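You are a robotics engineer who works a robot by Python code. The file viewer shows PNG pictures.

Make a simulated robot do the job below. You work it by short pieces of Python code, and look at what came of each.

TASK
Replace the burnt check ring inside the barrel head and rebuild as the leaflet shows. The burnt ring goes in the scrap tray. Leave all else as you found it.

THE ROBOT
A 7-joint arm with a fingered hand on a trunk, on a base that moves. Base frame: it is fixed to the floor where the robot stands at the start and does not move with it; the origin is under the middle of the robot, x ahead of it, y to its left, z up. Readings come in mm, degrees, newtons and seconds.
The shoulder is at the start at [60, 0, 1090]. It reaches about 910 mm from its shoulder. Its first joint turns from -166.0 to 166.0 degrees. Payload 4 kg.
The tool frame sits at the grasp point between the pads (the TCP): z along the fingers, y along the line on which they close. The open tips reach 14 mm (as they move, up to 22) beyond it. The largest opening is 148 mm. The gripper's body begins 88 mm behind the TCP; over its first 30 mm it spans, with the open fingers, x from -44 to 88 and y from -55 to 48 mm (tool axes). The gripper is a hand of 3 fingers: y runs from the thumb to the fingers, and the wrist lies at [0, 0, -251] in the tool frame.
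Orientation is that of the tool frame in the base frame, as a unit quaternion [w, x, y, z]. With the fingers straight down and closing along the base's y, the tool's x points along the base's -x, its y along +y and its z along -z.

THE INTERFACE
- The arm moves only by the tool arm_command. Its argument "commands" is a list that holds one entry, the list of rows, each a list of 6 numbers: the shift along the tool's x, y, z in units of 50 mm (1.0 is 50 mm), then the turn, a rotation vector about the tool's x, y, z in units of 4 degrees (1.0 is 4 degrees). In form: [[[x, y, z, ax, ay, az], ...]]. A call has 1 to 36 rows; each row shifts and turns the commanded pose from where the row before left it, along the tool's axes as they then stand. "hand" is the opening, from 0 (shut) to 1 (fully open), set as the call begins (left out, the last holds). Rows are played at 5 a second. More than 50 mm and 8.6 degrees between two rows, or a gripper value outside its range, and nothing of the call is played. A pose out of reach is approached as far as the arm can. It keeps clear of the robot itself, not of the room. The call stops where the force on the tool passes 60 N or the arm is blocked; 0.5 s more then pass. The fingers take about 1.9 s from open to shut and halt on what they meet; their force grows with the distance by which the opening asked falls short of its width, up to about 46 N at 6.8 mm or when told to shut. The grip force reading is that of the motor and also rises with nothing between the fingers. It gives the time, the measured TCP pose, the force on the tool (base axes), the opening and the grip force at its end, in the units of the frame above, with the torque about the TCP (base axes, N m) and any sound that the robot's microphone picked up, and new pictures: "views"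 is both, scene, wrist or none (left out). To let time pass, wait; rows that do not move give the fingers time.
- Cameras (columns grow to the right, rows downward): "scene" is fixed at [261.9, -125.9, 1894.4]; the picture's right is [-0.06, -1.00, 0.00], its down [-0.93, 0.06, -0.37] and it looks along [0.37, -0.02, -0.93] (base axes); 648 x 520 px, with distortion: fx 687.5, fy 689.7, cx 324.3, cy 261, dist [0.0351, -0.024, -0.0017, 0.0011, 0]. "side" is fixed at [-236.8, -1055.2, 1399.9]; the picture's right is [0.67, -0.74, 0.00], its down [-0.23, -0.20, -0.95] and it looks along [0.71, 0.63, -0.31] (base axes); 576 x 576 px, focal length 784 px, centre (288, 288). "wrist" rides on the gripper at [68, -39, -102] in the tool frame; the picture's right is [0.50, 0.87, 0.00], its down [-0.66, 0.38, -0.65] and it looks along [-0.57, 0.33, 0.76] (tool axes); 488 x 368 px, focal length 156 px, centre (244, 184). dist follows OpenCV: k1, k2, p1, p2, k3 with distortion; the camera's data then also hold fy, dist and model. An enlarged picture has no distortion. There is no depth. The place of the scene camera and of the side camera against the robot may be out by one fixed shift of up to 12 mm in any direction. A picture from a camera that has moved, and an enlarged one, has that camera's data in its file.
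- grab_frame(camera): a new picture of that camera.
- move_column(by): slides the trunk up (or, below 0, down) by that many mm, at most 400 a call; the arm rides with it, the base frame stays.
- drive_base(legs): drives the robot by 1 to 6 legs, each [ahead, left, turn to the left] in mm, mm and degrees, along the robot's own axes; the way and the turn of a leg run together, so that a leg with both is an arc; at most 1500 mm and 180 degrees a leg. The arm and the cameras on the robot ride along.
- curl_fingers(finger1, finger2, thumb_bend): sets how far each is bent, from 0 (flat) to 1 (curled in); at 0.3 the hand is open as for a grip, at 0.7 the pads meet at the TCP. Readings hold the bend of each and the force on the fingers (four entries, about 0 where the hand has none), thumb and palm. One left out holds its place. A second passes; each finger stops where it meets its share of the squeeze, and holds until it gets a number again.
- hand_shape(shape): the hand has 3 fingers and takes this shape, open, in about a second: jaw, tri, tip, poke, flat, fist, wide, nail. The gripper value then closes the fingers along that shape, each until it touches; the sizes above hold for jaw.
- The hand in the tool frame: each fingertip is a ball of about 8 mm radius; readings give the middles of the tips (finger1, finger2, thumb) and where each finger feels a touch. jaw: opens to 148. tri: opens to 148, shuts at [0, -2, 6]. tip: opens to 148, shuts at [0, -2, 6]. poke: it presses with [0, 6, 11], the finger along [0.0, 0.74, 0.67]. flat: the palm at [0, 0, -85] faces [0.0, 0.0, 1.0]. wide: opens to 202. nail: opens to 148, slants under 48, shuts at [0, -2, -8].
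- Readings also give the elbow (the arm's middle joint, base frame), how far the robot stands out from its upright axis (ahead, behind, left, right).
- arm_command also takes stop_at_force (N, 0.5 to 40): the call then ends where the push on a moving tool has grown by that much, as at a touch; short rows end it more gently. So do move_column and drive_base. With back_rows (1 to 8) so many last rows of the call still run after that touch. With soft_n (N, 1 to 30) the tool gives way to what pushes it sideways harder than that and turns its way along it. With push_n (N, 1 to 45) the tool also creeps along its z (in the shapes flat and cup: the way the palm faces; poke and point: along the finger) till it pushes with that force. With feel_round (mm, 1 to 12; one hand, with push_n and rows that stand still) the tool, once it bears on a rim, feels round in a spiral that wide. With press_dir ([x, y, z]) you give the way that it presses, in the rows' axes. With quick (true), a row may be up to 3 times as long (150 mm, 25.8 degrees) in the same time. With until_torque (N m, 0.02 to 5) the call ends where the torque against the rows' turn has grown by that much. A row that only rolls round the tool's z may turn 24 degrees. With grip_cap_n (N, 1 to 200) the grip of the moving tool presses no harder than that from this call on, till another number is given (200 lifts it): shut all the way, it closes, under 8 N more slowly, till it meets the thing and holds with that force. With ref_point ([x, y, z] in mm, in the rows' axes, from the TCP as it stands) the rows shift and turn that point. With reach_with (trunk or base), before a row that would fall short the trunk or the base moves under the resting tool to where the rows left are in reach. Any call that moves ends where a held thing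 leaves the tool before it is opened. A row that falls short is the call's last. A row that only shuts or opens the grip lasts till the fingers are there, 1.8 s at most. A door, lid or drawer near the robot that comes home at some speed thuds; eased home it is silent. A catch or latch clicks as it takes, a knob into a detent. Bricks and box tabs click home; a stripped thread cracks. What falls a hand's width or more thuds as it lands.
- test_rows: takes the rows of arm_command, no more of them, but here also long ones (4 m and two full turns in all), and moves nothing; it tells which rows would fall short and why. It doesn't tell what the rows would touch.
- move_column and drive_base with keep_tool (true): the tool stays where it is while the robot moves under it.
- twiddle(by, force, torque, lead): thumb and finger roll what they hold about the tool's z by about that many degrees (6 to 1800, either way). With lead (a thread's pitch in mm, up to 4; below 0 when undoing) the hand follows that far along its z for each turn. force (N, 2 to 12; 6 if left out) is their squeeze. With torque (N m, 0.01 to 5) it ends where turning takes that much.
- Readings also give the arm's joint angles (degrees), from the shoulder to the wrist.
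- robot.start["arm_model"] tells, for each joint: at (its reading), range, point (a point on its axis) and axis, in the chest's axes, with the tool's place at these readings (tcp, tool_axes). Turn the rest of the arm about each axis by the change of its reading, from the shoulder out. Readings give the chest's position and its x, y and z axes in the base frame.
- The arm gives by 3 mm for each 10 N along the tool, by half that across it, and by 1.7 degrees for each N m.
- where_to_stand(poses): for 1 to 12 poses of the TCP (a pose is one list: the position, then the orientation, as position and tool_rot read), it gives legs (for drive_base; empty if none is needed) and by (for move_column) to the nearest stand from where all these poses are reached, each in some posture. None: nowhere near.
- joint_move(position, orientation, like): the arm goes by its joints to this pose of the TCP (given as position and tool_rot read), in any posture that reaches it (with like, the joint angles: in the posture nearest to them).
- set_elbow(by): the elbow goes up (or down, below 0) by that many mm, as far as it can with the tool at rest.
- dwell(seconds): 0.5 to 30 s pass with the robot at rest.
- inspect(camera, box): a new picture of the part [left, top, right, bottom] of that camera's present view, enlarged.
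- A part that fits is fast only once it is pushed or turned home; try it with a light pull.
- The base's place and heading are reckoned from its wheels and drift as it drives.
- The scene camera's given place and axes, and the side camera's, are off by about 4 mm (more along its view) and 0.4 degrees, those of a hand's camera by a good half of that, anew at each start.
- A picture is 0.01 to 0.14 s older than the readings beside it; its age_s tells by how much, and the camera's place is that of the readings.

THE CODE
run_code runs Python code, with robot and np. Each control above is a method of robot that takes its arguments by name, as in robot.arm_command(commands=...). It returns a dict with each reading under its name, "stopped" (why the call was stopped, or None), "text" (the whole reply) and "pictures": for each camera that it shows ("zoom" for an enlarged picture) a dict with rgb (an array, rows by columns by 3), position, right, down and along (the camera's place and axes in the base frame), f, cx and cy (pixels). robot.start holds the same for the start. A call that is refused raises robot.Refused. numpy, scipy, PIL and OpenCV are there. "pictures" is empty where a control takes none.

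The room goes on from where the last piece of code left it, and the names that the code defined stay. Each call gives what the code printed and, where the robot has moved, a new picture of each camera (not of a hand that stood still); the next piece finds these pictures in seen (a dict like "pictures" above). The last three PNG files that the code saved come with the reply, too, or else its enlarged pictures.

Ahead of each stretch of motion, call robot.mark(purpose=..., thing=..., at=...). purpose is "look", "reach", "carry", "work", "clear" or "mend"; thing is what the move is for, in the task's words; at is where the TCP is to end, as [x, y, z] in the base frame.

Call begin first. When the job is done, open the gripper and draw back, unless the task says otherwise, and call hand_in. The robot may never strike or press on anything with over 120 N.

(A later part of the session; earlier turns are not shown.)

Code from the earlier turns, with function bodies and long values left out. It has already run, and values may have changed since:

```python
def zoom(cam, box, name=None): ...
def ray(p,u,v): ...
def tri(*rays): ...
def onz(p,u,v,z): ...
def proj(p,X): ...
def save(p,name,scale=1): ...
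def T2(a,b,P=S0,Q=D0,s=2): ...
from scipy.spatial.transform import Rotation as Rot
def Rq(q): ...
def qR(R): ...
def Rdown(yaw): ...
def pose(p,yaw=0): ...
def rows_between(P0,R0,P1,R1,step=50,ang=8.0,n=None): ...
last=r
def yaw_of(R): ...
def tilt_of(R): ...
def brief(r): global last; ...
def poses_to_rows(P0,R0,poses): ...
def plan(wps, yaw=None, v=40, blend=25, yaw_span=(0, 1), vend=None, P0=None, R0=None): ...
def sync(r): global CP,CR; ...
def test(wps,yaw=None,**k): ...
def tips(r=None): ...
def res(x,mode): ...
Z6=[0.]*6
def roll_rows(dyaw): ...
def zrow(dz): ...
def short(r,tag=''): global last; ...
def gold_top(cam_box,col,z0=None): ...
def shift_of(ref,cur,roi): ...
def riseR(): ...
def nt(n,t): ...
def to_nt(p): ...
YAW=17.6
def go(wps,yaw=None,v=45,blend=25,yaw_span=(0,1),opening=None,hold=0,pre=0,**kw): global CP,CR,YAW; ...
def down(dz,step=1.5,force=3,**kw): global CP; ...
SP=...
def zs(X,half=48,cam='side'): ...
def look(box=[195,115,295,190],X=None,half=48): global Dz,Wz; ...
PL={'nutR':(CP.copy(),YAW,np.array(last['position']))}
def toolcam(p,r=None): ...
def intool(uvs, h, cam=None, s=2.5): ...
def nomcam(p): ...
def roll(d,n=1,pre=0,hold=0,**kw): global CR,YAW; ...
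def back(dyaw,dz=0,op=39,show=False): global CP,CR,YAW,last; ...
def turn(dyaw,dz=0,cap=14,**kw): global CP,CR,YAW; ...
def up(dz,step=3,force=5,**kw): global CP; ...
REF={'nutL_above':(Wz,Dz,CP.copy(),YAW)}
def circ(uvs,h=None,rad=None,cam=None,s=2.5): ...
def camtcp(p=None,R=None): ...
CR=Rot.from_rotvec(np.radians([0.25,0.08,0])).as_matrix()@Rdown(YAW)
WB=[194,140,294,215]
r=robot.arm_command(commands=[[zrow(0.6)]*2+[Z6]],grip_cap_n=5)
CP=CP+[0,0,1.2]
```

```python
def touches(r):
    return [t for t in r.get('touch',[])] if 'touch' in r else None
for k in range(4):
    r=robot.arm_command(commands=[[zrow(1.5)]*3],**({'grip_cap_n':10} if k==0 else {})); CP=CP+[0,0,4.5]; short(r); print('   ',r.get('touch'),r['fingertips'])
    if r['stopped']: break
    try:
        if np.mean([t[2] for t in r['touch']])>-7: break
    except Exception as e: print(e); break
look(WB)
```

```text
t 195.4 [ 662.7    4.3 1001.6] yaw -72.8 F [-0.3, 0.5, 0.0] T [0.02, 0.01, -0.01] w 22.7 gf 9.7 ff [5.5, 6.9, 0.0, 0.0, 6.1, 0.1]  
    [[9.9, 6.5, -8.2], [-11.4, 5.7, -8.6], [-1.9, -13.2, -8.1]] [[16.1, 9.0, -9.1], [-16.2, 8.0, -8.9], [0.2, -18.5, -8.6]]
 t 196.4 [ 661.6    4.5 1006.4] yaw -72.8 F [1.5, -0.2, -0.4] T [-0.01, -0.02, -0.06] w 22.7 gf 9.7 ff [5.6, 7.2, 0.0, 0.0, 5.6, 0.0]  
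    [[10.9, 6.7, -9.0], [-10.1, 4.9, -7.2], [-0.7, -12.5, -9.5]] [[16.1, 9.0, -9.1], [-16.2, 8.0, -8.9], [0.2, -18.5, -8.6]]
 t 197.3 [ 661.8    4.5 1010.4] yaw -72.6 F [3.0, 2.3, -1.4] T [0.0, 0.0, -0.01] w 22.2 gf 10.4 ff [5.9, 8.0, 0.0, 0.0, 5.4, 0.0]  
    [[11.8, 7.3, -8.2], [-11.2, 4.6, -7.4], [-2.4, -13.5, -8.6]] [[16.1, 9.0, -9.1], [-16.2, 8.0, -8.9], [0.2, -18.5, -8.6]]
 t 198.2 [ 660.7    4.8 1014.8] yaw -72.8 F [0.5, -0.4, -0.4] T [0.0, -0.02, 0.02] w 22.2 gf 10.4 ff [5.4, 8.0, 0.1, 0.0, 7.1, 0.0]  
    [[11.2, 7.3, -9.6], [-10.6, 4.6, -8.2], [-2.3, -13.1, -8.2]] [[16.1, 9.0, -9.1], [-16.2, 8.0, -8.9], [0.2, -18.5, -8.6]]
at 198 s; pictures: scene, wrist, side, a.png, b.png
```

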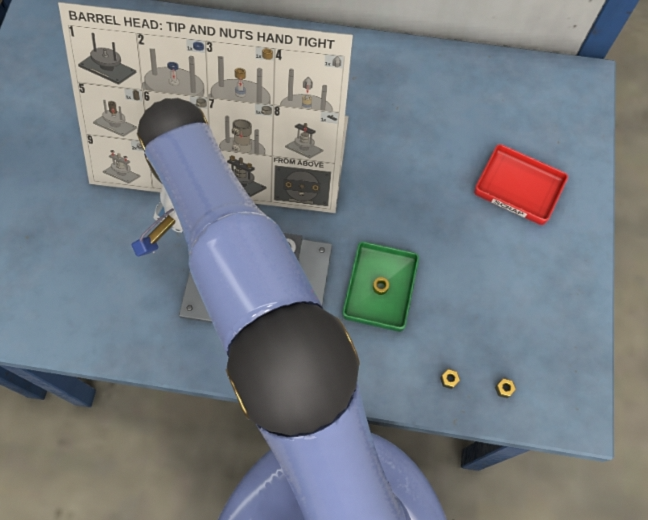

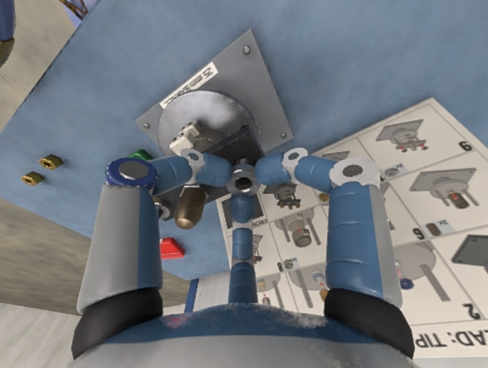

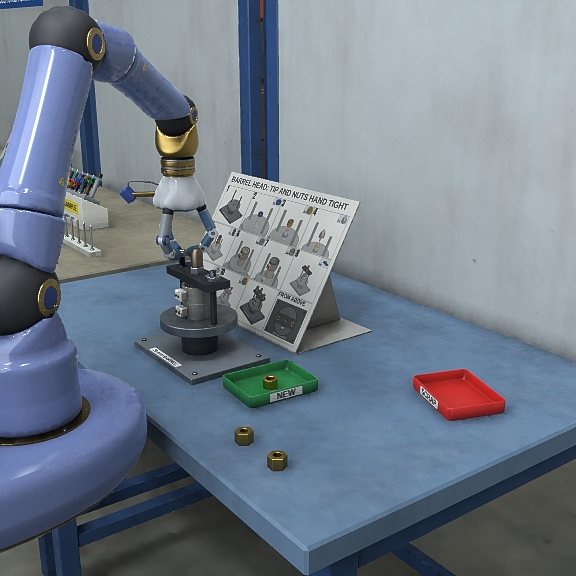

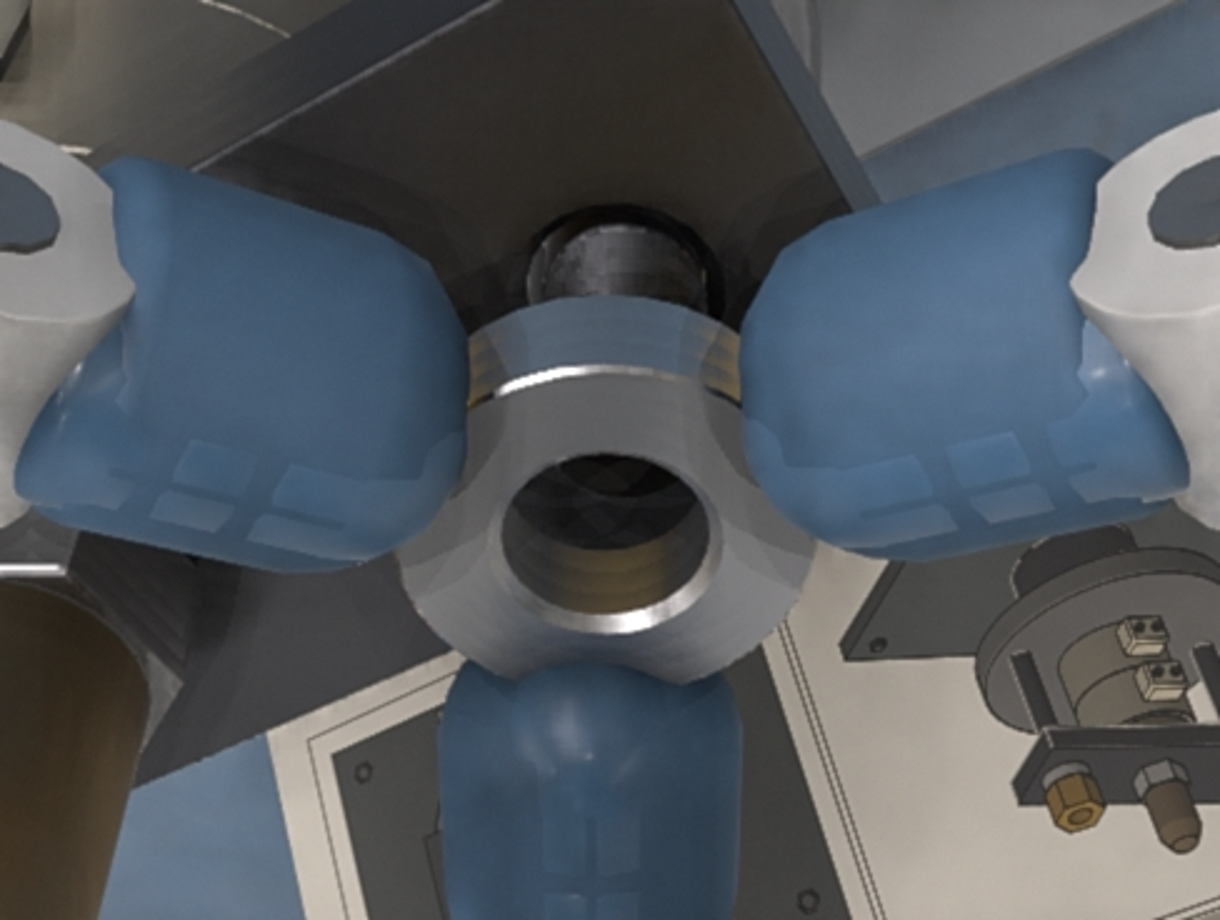

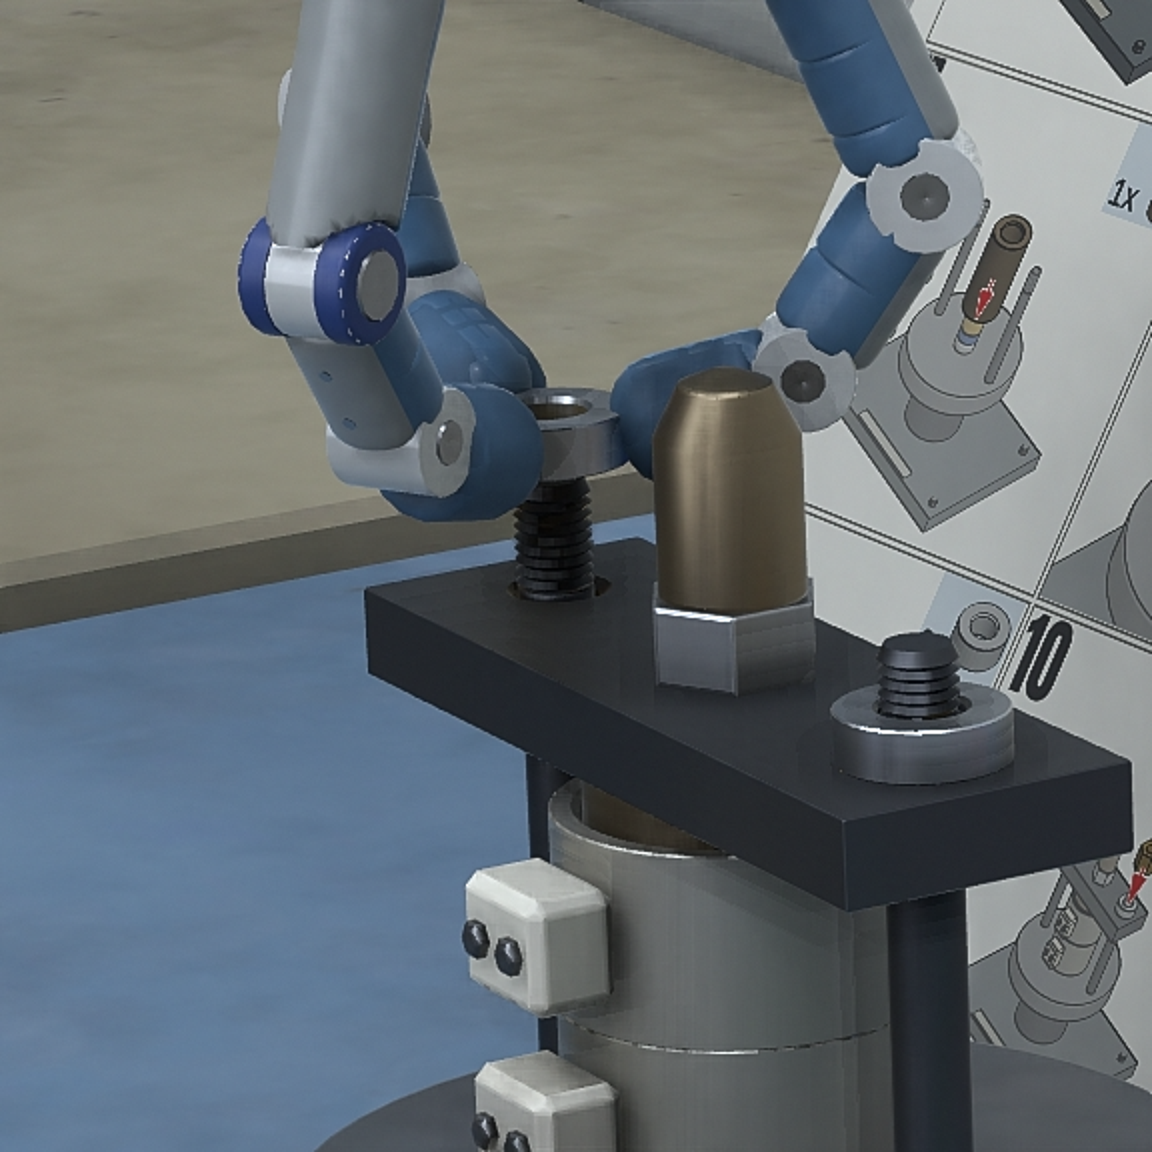

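```python
REF['washL_above']=(Wz,Dz,CP.copy(),YAW)
CP=np.array([661.6,4.5,1015.2])
s=SP['washL']
robot.mark(purpose='carry',thing='left washer',at=[*s,840])
r=go([[CP[0],CP[1],1065],[600,-190,1050],[*s,930],[*s,846]],blend=30,v=42)
r=down(10,step=1.5,force=2.5)
PL['washL']=(CP.copy(),YAW,np.array(last['position']))
look(WB)
```

```text
t 202.0 pos [ 540.5 -437.5  842.3] yaw -72.6 tilt [-0.12  0.23] F [-0.5, -0.3, -0.3] T [0.04, -0.02, 0.05] w 22.0 gf 10.3 ff [4.7, 7.9, 0.0, 0.1, 7.1, 0.1] stop None
   > touch: [[11.0, 7.5, -8.3], [-12.1, 4.1, -7.0], [-1.0, -12.9, -8.4]]
   > joints allow a turn about the tool's z of: [290.0, -170.0]
   meas-cmd [ 1.2  -0.58 -3.7 ] joints [14.8, 33.3, -16.3, 117.9, 17.5, 31.4, -72.5]
t 203.8 pos [ 536.6 -436.8  838.6] yaw -72.8 tilt [-0.05  0.32] F [-0.1, -0.2, 0.9] T [-0.04, -0.02, -0.04] w 22.1 gf 10.2 ff [6.2, 8.1, 0.0, 0.0, 7.5, 0.1] stop stopped in row 6: the force on the tool changed by as much as was asked; the commanded pose now lies on the row's line, as far along as the tool got
   > touch: [[11.2, 7.3, -6.1], [-11.1, 4.6, -8.0], [-1.4, -12.7, -7.5]]
   > joints allow a turn about the tool's z of: [290.0, -170.0]
   > stopped in row 6: the force on the tool changed by as much as was asked; the commanded pose now lies on the row's line, as far along as the tool got
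at 204 s; pictures: scene, wrist, side, a.png, b.png
```

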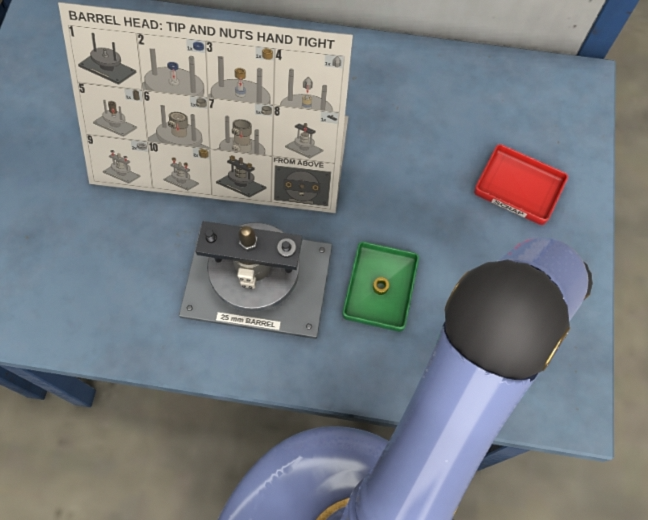

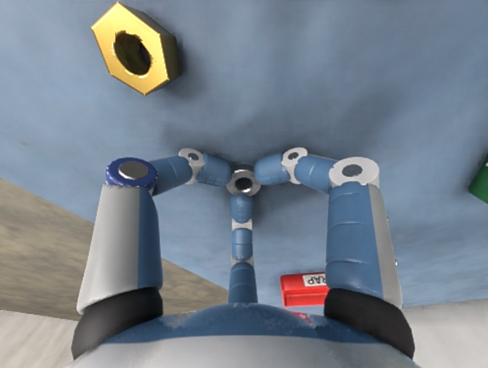

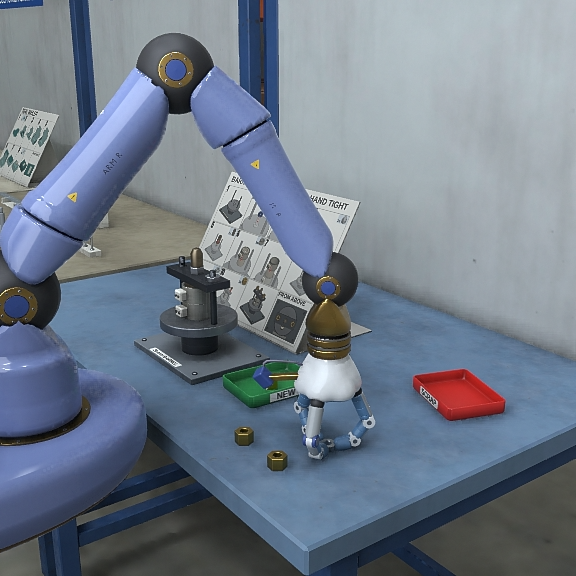

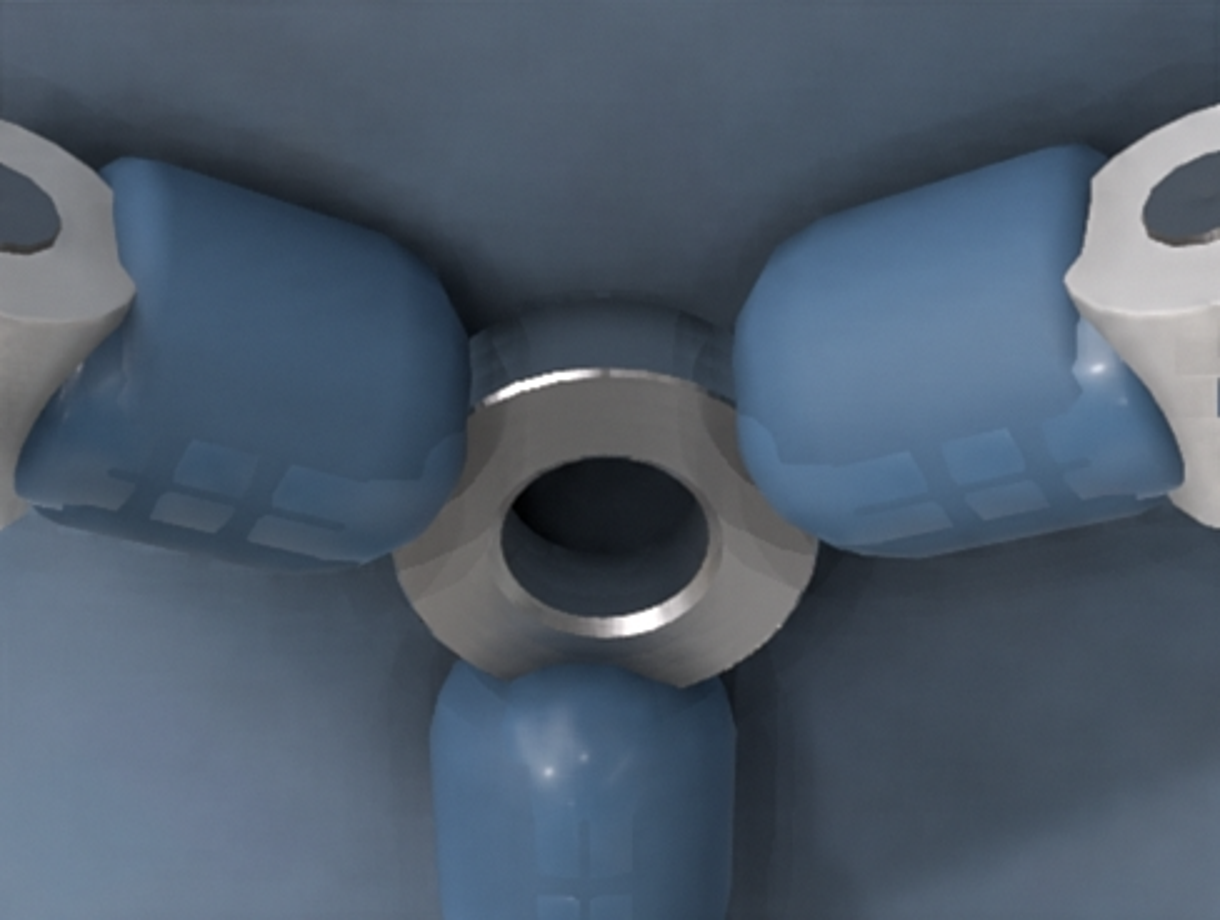

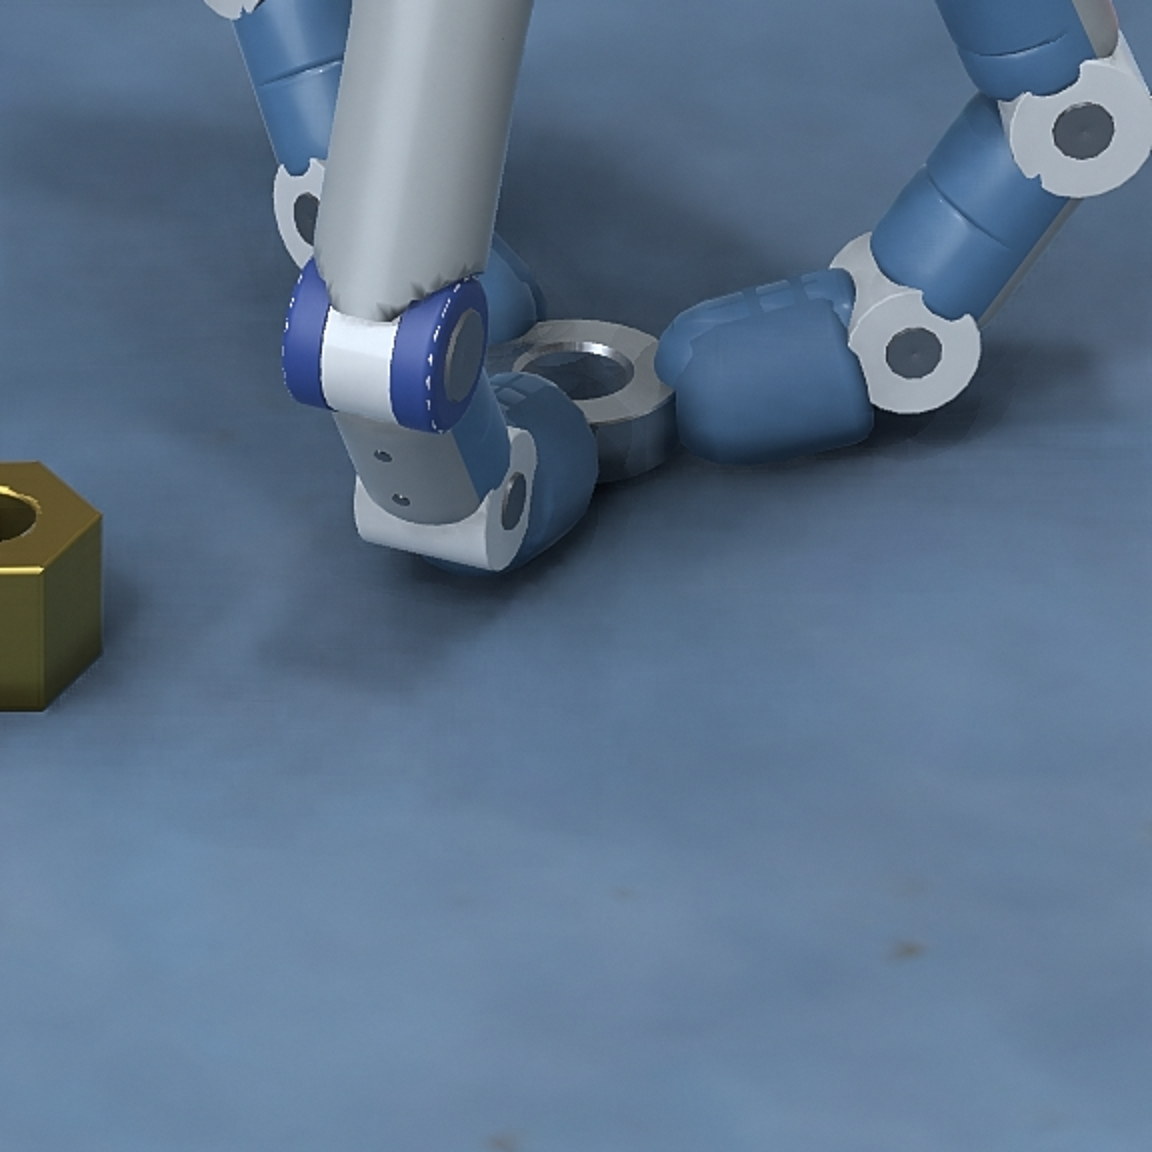

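```python
def plan(wps,yaw=None,v=40,blend=25,yaw_span=(0,1),P0=None,R0=None):
    P0=CP if P0 is None else P0; R0=CR if R0 is None else R0
    pts=[np.array(P0,float)]+[np.array(w,float) for w in wps]
    dense=[pts[0]]
    for i in range(1,len(pts)):
        if i<len(pts)-1:
            a,b,c=pts[i-1],pts[i],pts[i+1]
            la,lc=np.linalg.norm(b-a),np.linalg.norm(c-b)
            d1=min(blend,la/2); d2=min(blend,lc/2)
            p1=b+(a-b)/max(la,1e-9)*d1; p2=b+(c-b)/max(lc,1e-9)*d2
            for s in np.linspace(0,1,12): dense.append((1-s)**2*p1+2*s*(1-s)*b+s*s*p2)
        else: dense.append(pts[i])
    dense=np.array(dense); L=np.r_[0,np.cumsum(np.linalg.norm(np.diff(dense,axis=0),axis=1))]
    R1=R0 if yaw is None else (Rdown(yaw) if np.isscalar(yaw) else yaw)
    rv=Rot.from_matrix(R0.T@R1).as_rotvec()
    n=max(1,int(np.ceil(L[-1]/v)))
    while True:
        w=np.array([min(1,(i+0.7)/3.5,((n-i-0.35)/6.0)**(1.3 if L[-1]>60 else 1)) for i in range(n)]); s=np.cumsum(w)/w.sum()
        poses=[]
        for x in s:
            Q=np.array([np.interp(x*L[-1],L,dense[:,k]) for k in range(3)]) if L[-1]>1e-6 else pts[-1]
            f=np.clip((x-yaw_span[0])/(yaw_span[1]-yaw_span[0]),0,1)
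            poses.append((Q,R0@Rot.from_rotvec(rv*f).as_matrix()))
        rows=poses_to_rows(P0,R0,poses); A=np.array(rows)
        if np.linalg.norm(A[:,:3],axis=1).max()*50<=v+1e-6 and np.linalg.norm(A[:,3:],axis=1).max()*4<=8.4: break
        n+=1
    return rows,poses[-1]
CP=np.array([538.3,-437.0,838.8]); PL['washL']=(CP.copy(),YAW,PL['washL'][2])
NR=np.array([640.5,-101.5])
robot.mark(purpose='reach',thing='right washer',at=[*NR,997])
r=go([[CP[0],CP[1],905],[615,-175,1055],[*NR,1055],[*NR,1001]],-33,yaw_span=(0.12,0.8),blend=30,opening=38,pre=1)
look(WB)
```

```text
t 208.7 pos [ 641.8 -101.8 1004.3] yaw -33.2 tilt [-0.15  0.29] F [-0.8, 0.2, -0.5] T [0.02, 0.0, 0.01] w 37.0 gf 0.0 ff [0.0, 0.1, 0.0, 0.0, 0.0, 0.1] stop None
   > joints allow a turn about the tool's z of: [270.0, -130.0]
   meas-cmd [ 1.3 -0.3  3.3] joints [-21.2, 16.2, 1.0, 107.5, 0.1, 56.4, -46.2]
at 209 s; pictures: scene, wrist, side, a.png, b.png
```

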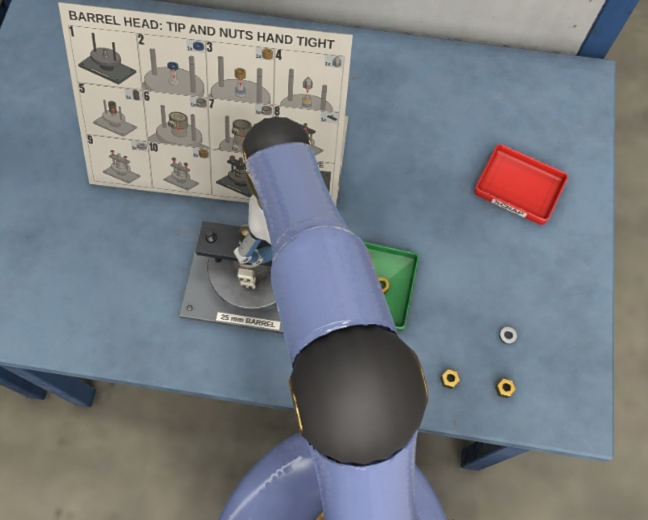

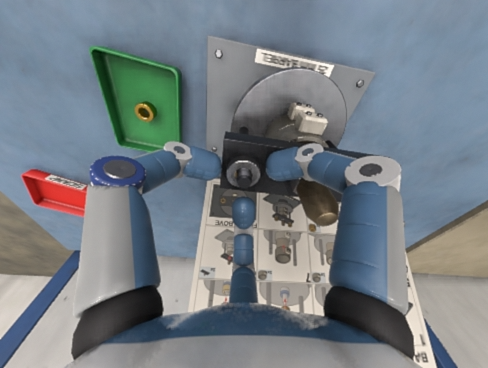

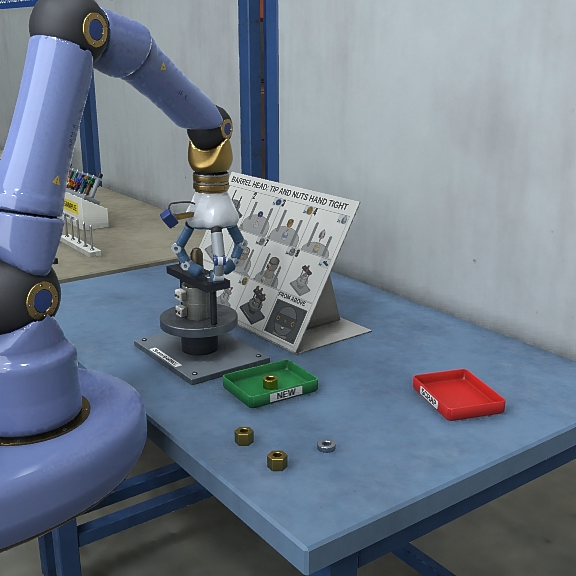

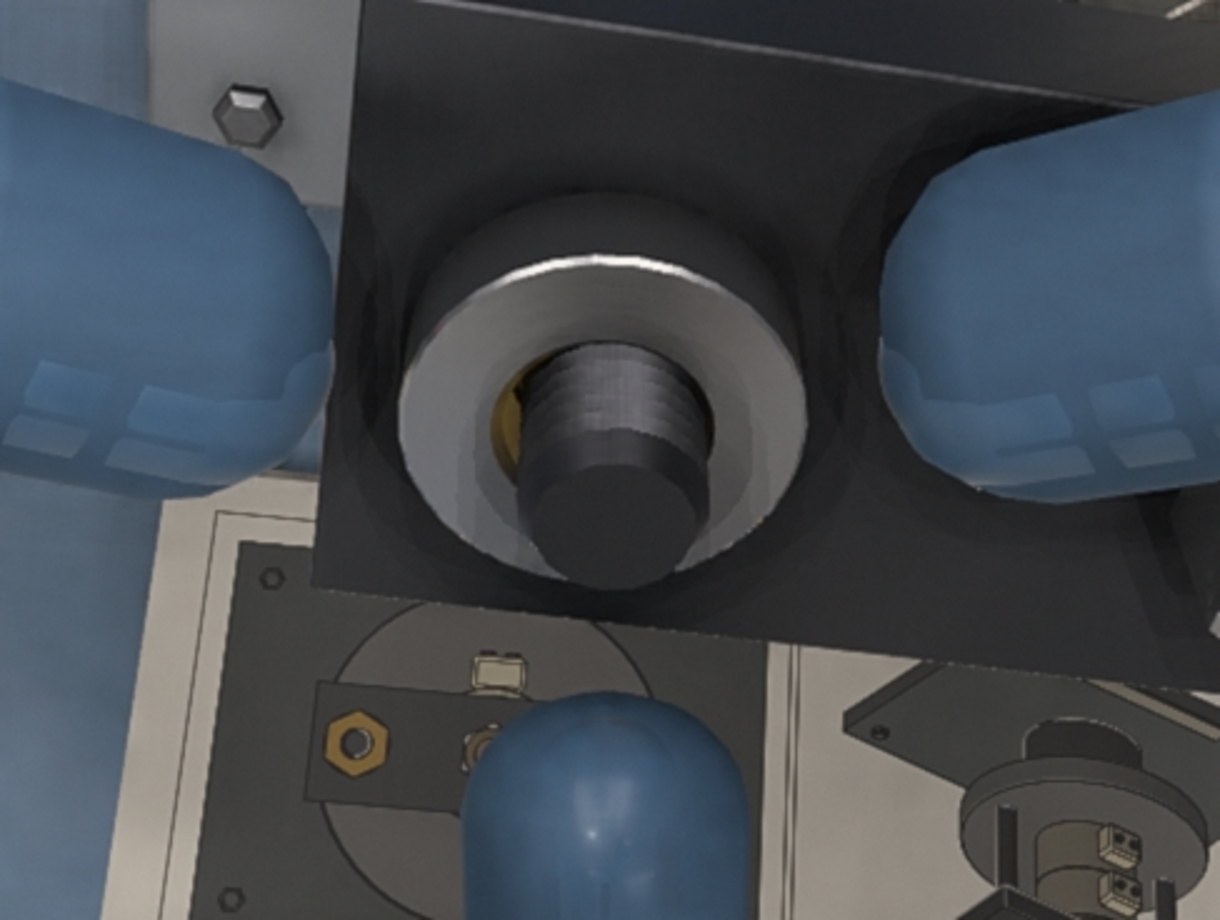

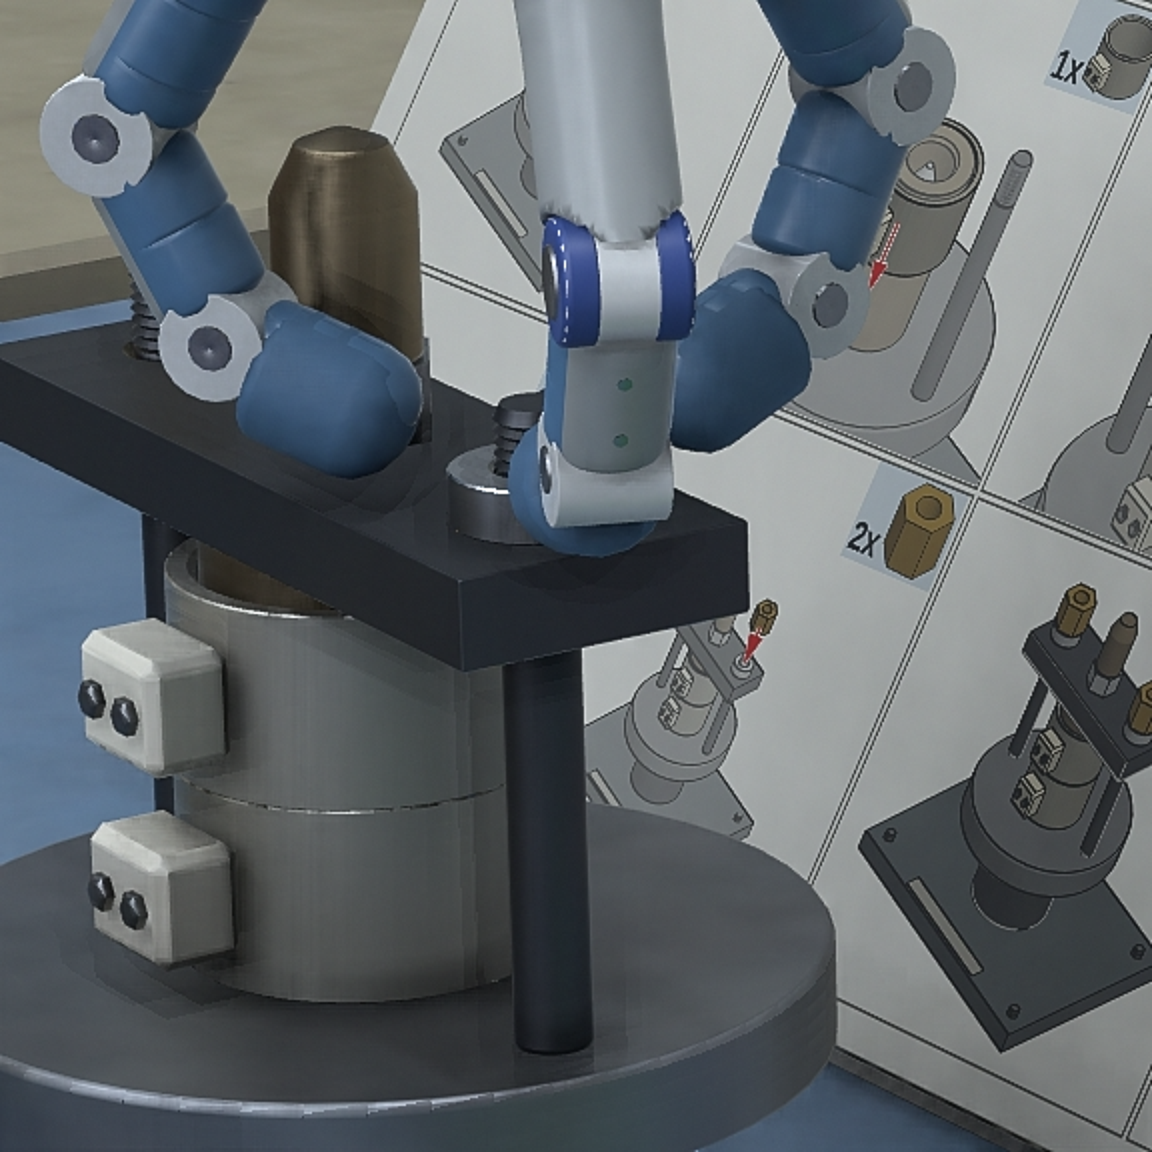

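```python
TC=nomcam(Wz)
for h in (0,1,2):
    circ([(398,415),(808,415),(602,253),(700,562),(510,563)],h=h)
    circ([(524,525),(699,525),(611,463),(612,590)],h=h+9.7)
print(camtcp(),last['position'],CP)
```

```text
tool xy [-0.1  -0.45] rad 13.74 base offset [-0.16 -0.43] rms 0.03
tool xy [-0.25  0.28] rad 5.41 base offset [0.37 0.1 ] rms 0.13
tool xy [ 0.57 -0.83] rad 13.60 base offset [-0.93 -0.38] rms 0.03
tool xy [ 0.49 -0.14] rad 5.35 base offset [-0.49  0.14] rms 0.13
tool xy [ 1.23 -1.21] rad 13.47 base offset [-1.69 -0.34] rms 0.03
tool xy [ 1.22 -0.57] rad 5.29 base offset [-1.34  0.19] rms 0.13
[ 642.04 -101.61 1002.3 ] [641.8, -101.8, 1004.3] [ 640.5 -101.5 1001. ]
at 209 s; pictures: none, as the robot has not moved
```

```python
def settilt(r=None,k=1.0):
    global CR
    t=tilt_of(Rq((r or last)['tool_rot']))*k
    CR=Rot.from_rotvec(np.radians([t[1],-t[0],0])).as_matrix()@Rdown(YAW)
settilt(); CP[2]=1002.6
r=go([[639.5,-101.6,999.5]],opening=33)
r=down(5,step=1.0,force=2.0)
r=robot.arm_command(commands=[[zrow(0.4),Z6,Z6]],hand=0,grip_cap_n=5); CP=CP+[0,0,0.4]; brief(r); print(r['fingertips'])
look(WB)
```

```text
t 209.3 pos [ 640.3 -102.4 1000.9] yaw -33.2 tilt [-0.14 -0.08] F [0.3, 0.2, 0.1] T [-0.03, 0.01, 0.02] w 34.1 gf 0.1 ff [0.0, 0.0, 0.0, 0.0, 0.0, 0.0] stop None
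   > joints allow a turn about the tool's z of: [270.0, -180.0]
   meas-cmd [ 0.8 -0.8  1.4] joints [-21.4, 16.4, 0.9, 107.9, -0.4, 55.9, -45.7]
t 211.0 pos [ 640.3 -101.3  995.7] yaw -33.2 tilt [-0.14 -0.08] F [0.8, 1.2, 1.6] T [0.01, -0.01, 0.0] w 32.7 gf 0.1 ff [0.4, 0.3, 0.0, 0.0, 0.1, 0.1] stop stopped in row 5: the force on the tool changed by as much as was asked; the commanded pose now lies on the row's line, as far along as the tool got
   > touch: [[15.8, 11.6, -0.8], [-14.7, 11.7, 0.5], -]
   > joints allow a turn about the tool's z of: [270.0, -180.0]
   > stopped in row 5: the force on the tool changed by as much as was asked; the commanded pose now lies on the row's line, as far along as the tool got
t 212.5 pos [ 640.3 -101.   995.5] yaw -33.2 tilt [-0.14 -0.08] F [0.7, 0.6, -0.6] T [-0.03, -0.02, -0.01] w 21.8 gf 5.1 ff [3.9, 3.2, 0.0, 0.1, 3.2, 0.0] stop None
   > mean force: [-0.01, 0.81, 0.19]
   > touch: [[12.0, 5.1, -7.8], [-10.3, 4.3, -7.5], [-0.1, -12.6, -7.7]]
   > joints allow a turn about the tool's z of: [270.0, -180.0]
[[15.6, 9.2, -9.4], [-15.9, 8.8, -7.9], [-0.2, -18.7, -7.6]]
at 213 s; pictures: scene, wrist, side, a.png, b.png
```

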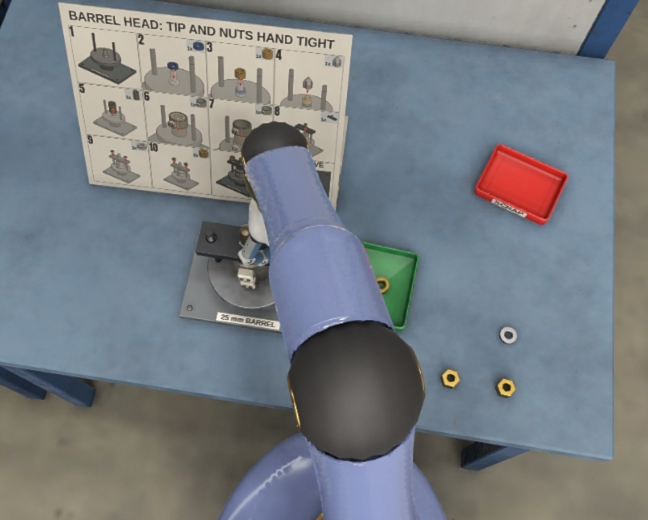

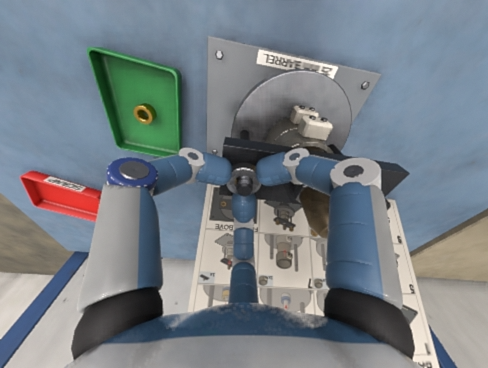

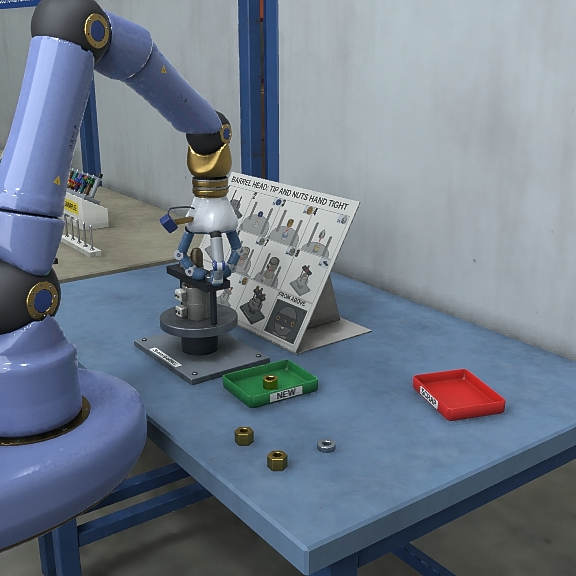

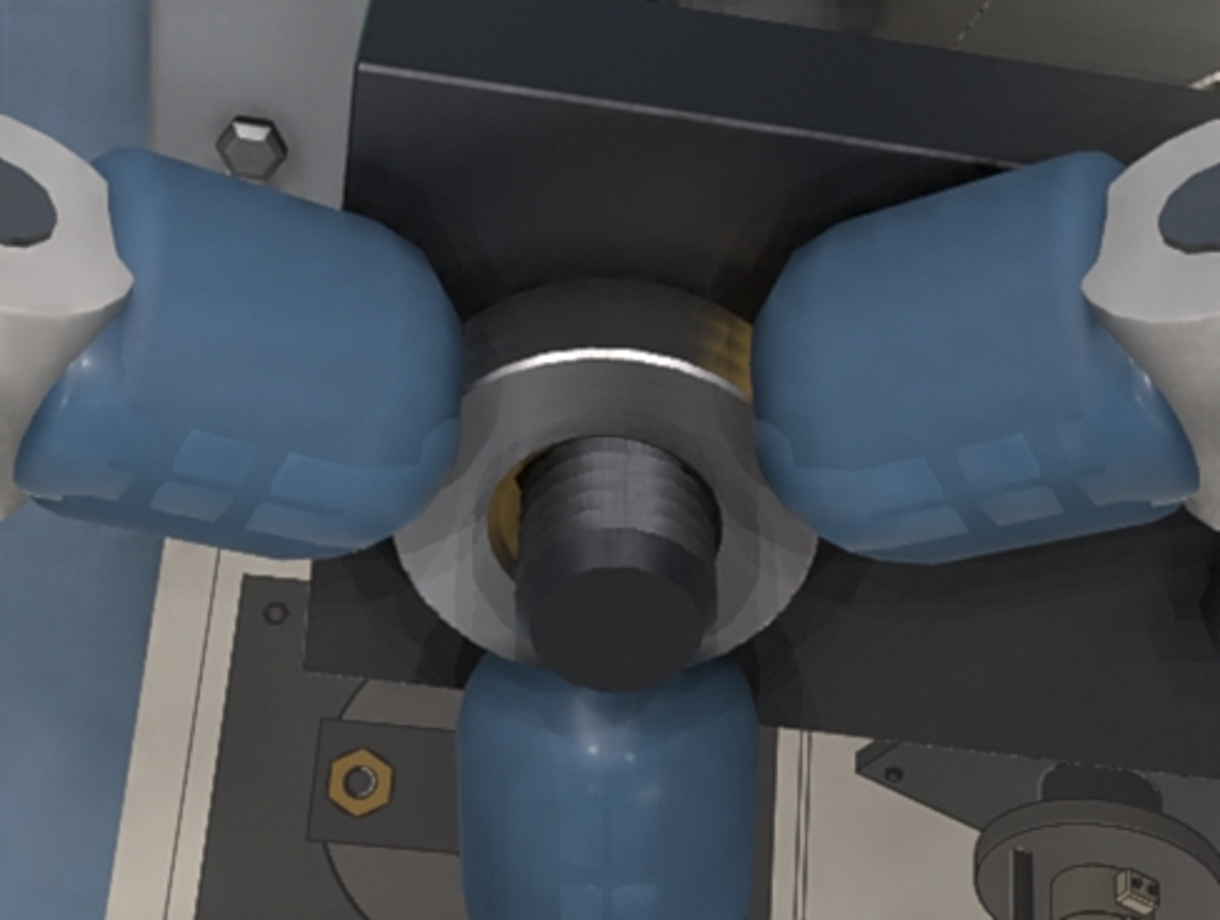

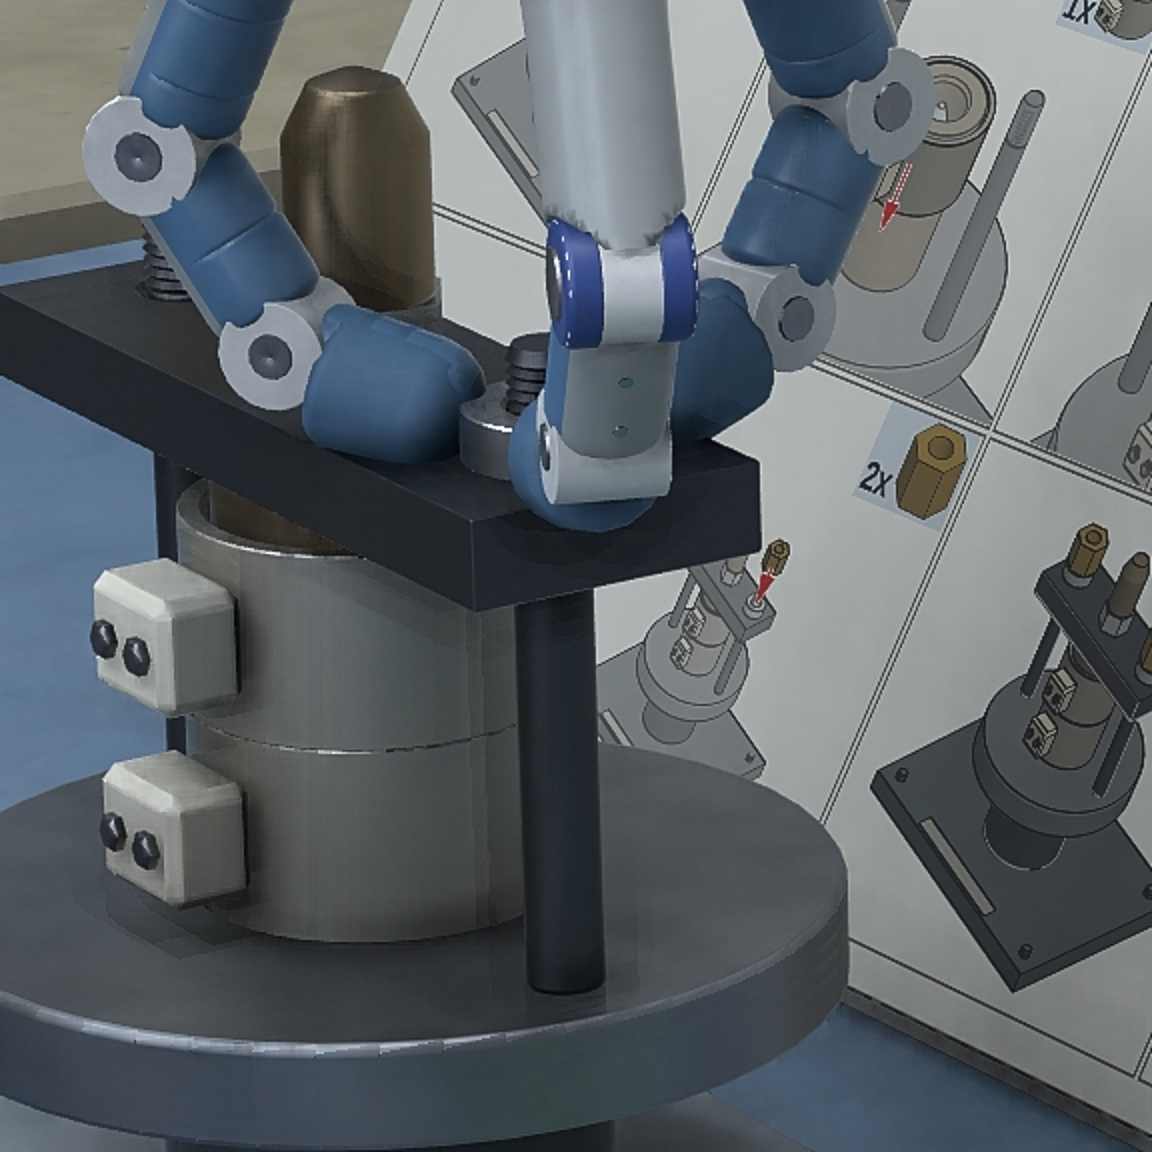

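```python
robot.mark(purpose='carry',thing='right washer',at=[*SP['washR'],839])
d=CR@np.array([0.5,0.87,0])*0.5
rows=[[0.25/50,0.43/50,-1.2/50,0,0,0]]+[zrow(1.6)]*12
r=robot.arm_command(commands=[rows],grip_cap_n=10); CP=CP+d+[0,0,1.2+19.2]; brief(r)
look(WB)
```

```text
t 215.6 pos [ 639.8 -102.3 1016.5] yaw -33.2 tilt [-0.14 -0.08] F [0.2, -0.2, 0.2] T [0.01, -0.01, -0.01] w 20.2 gf 9.8 ff [8.0, 7.4, 0.0, 0.1, 9.4, 0.0] stop None
   > touch: [[11.8, 3.9, -7.3], [-11.4, 4.5, -8.0], [-0.6, -13.1, -8.4]]
   > joints allow a turn about the tool's z of: [230.0, -130.0]
at 216 s; pictures: scene, wrist, side, a.png, b.png
```

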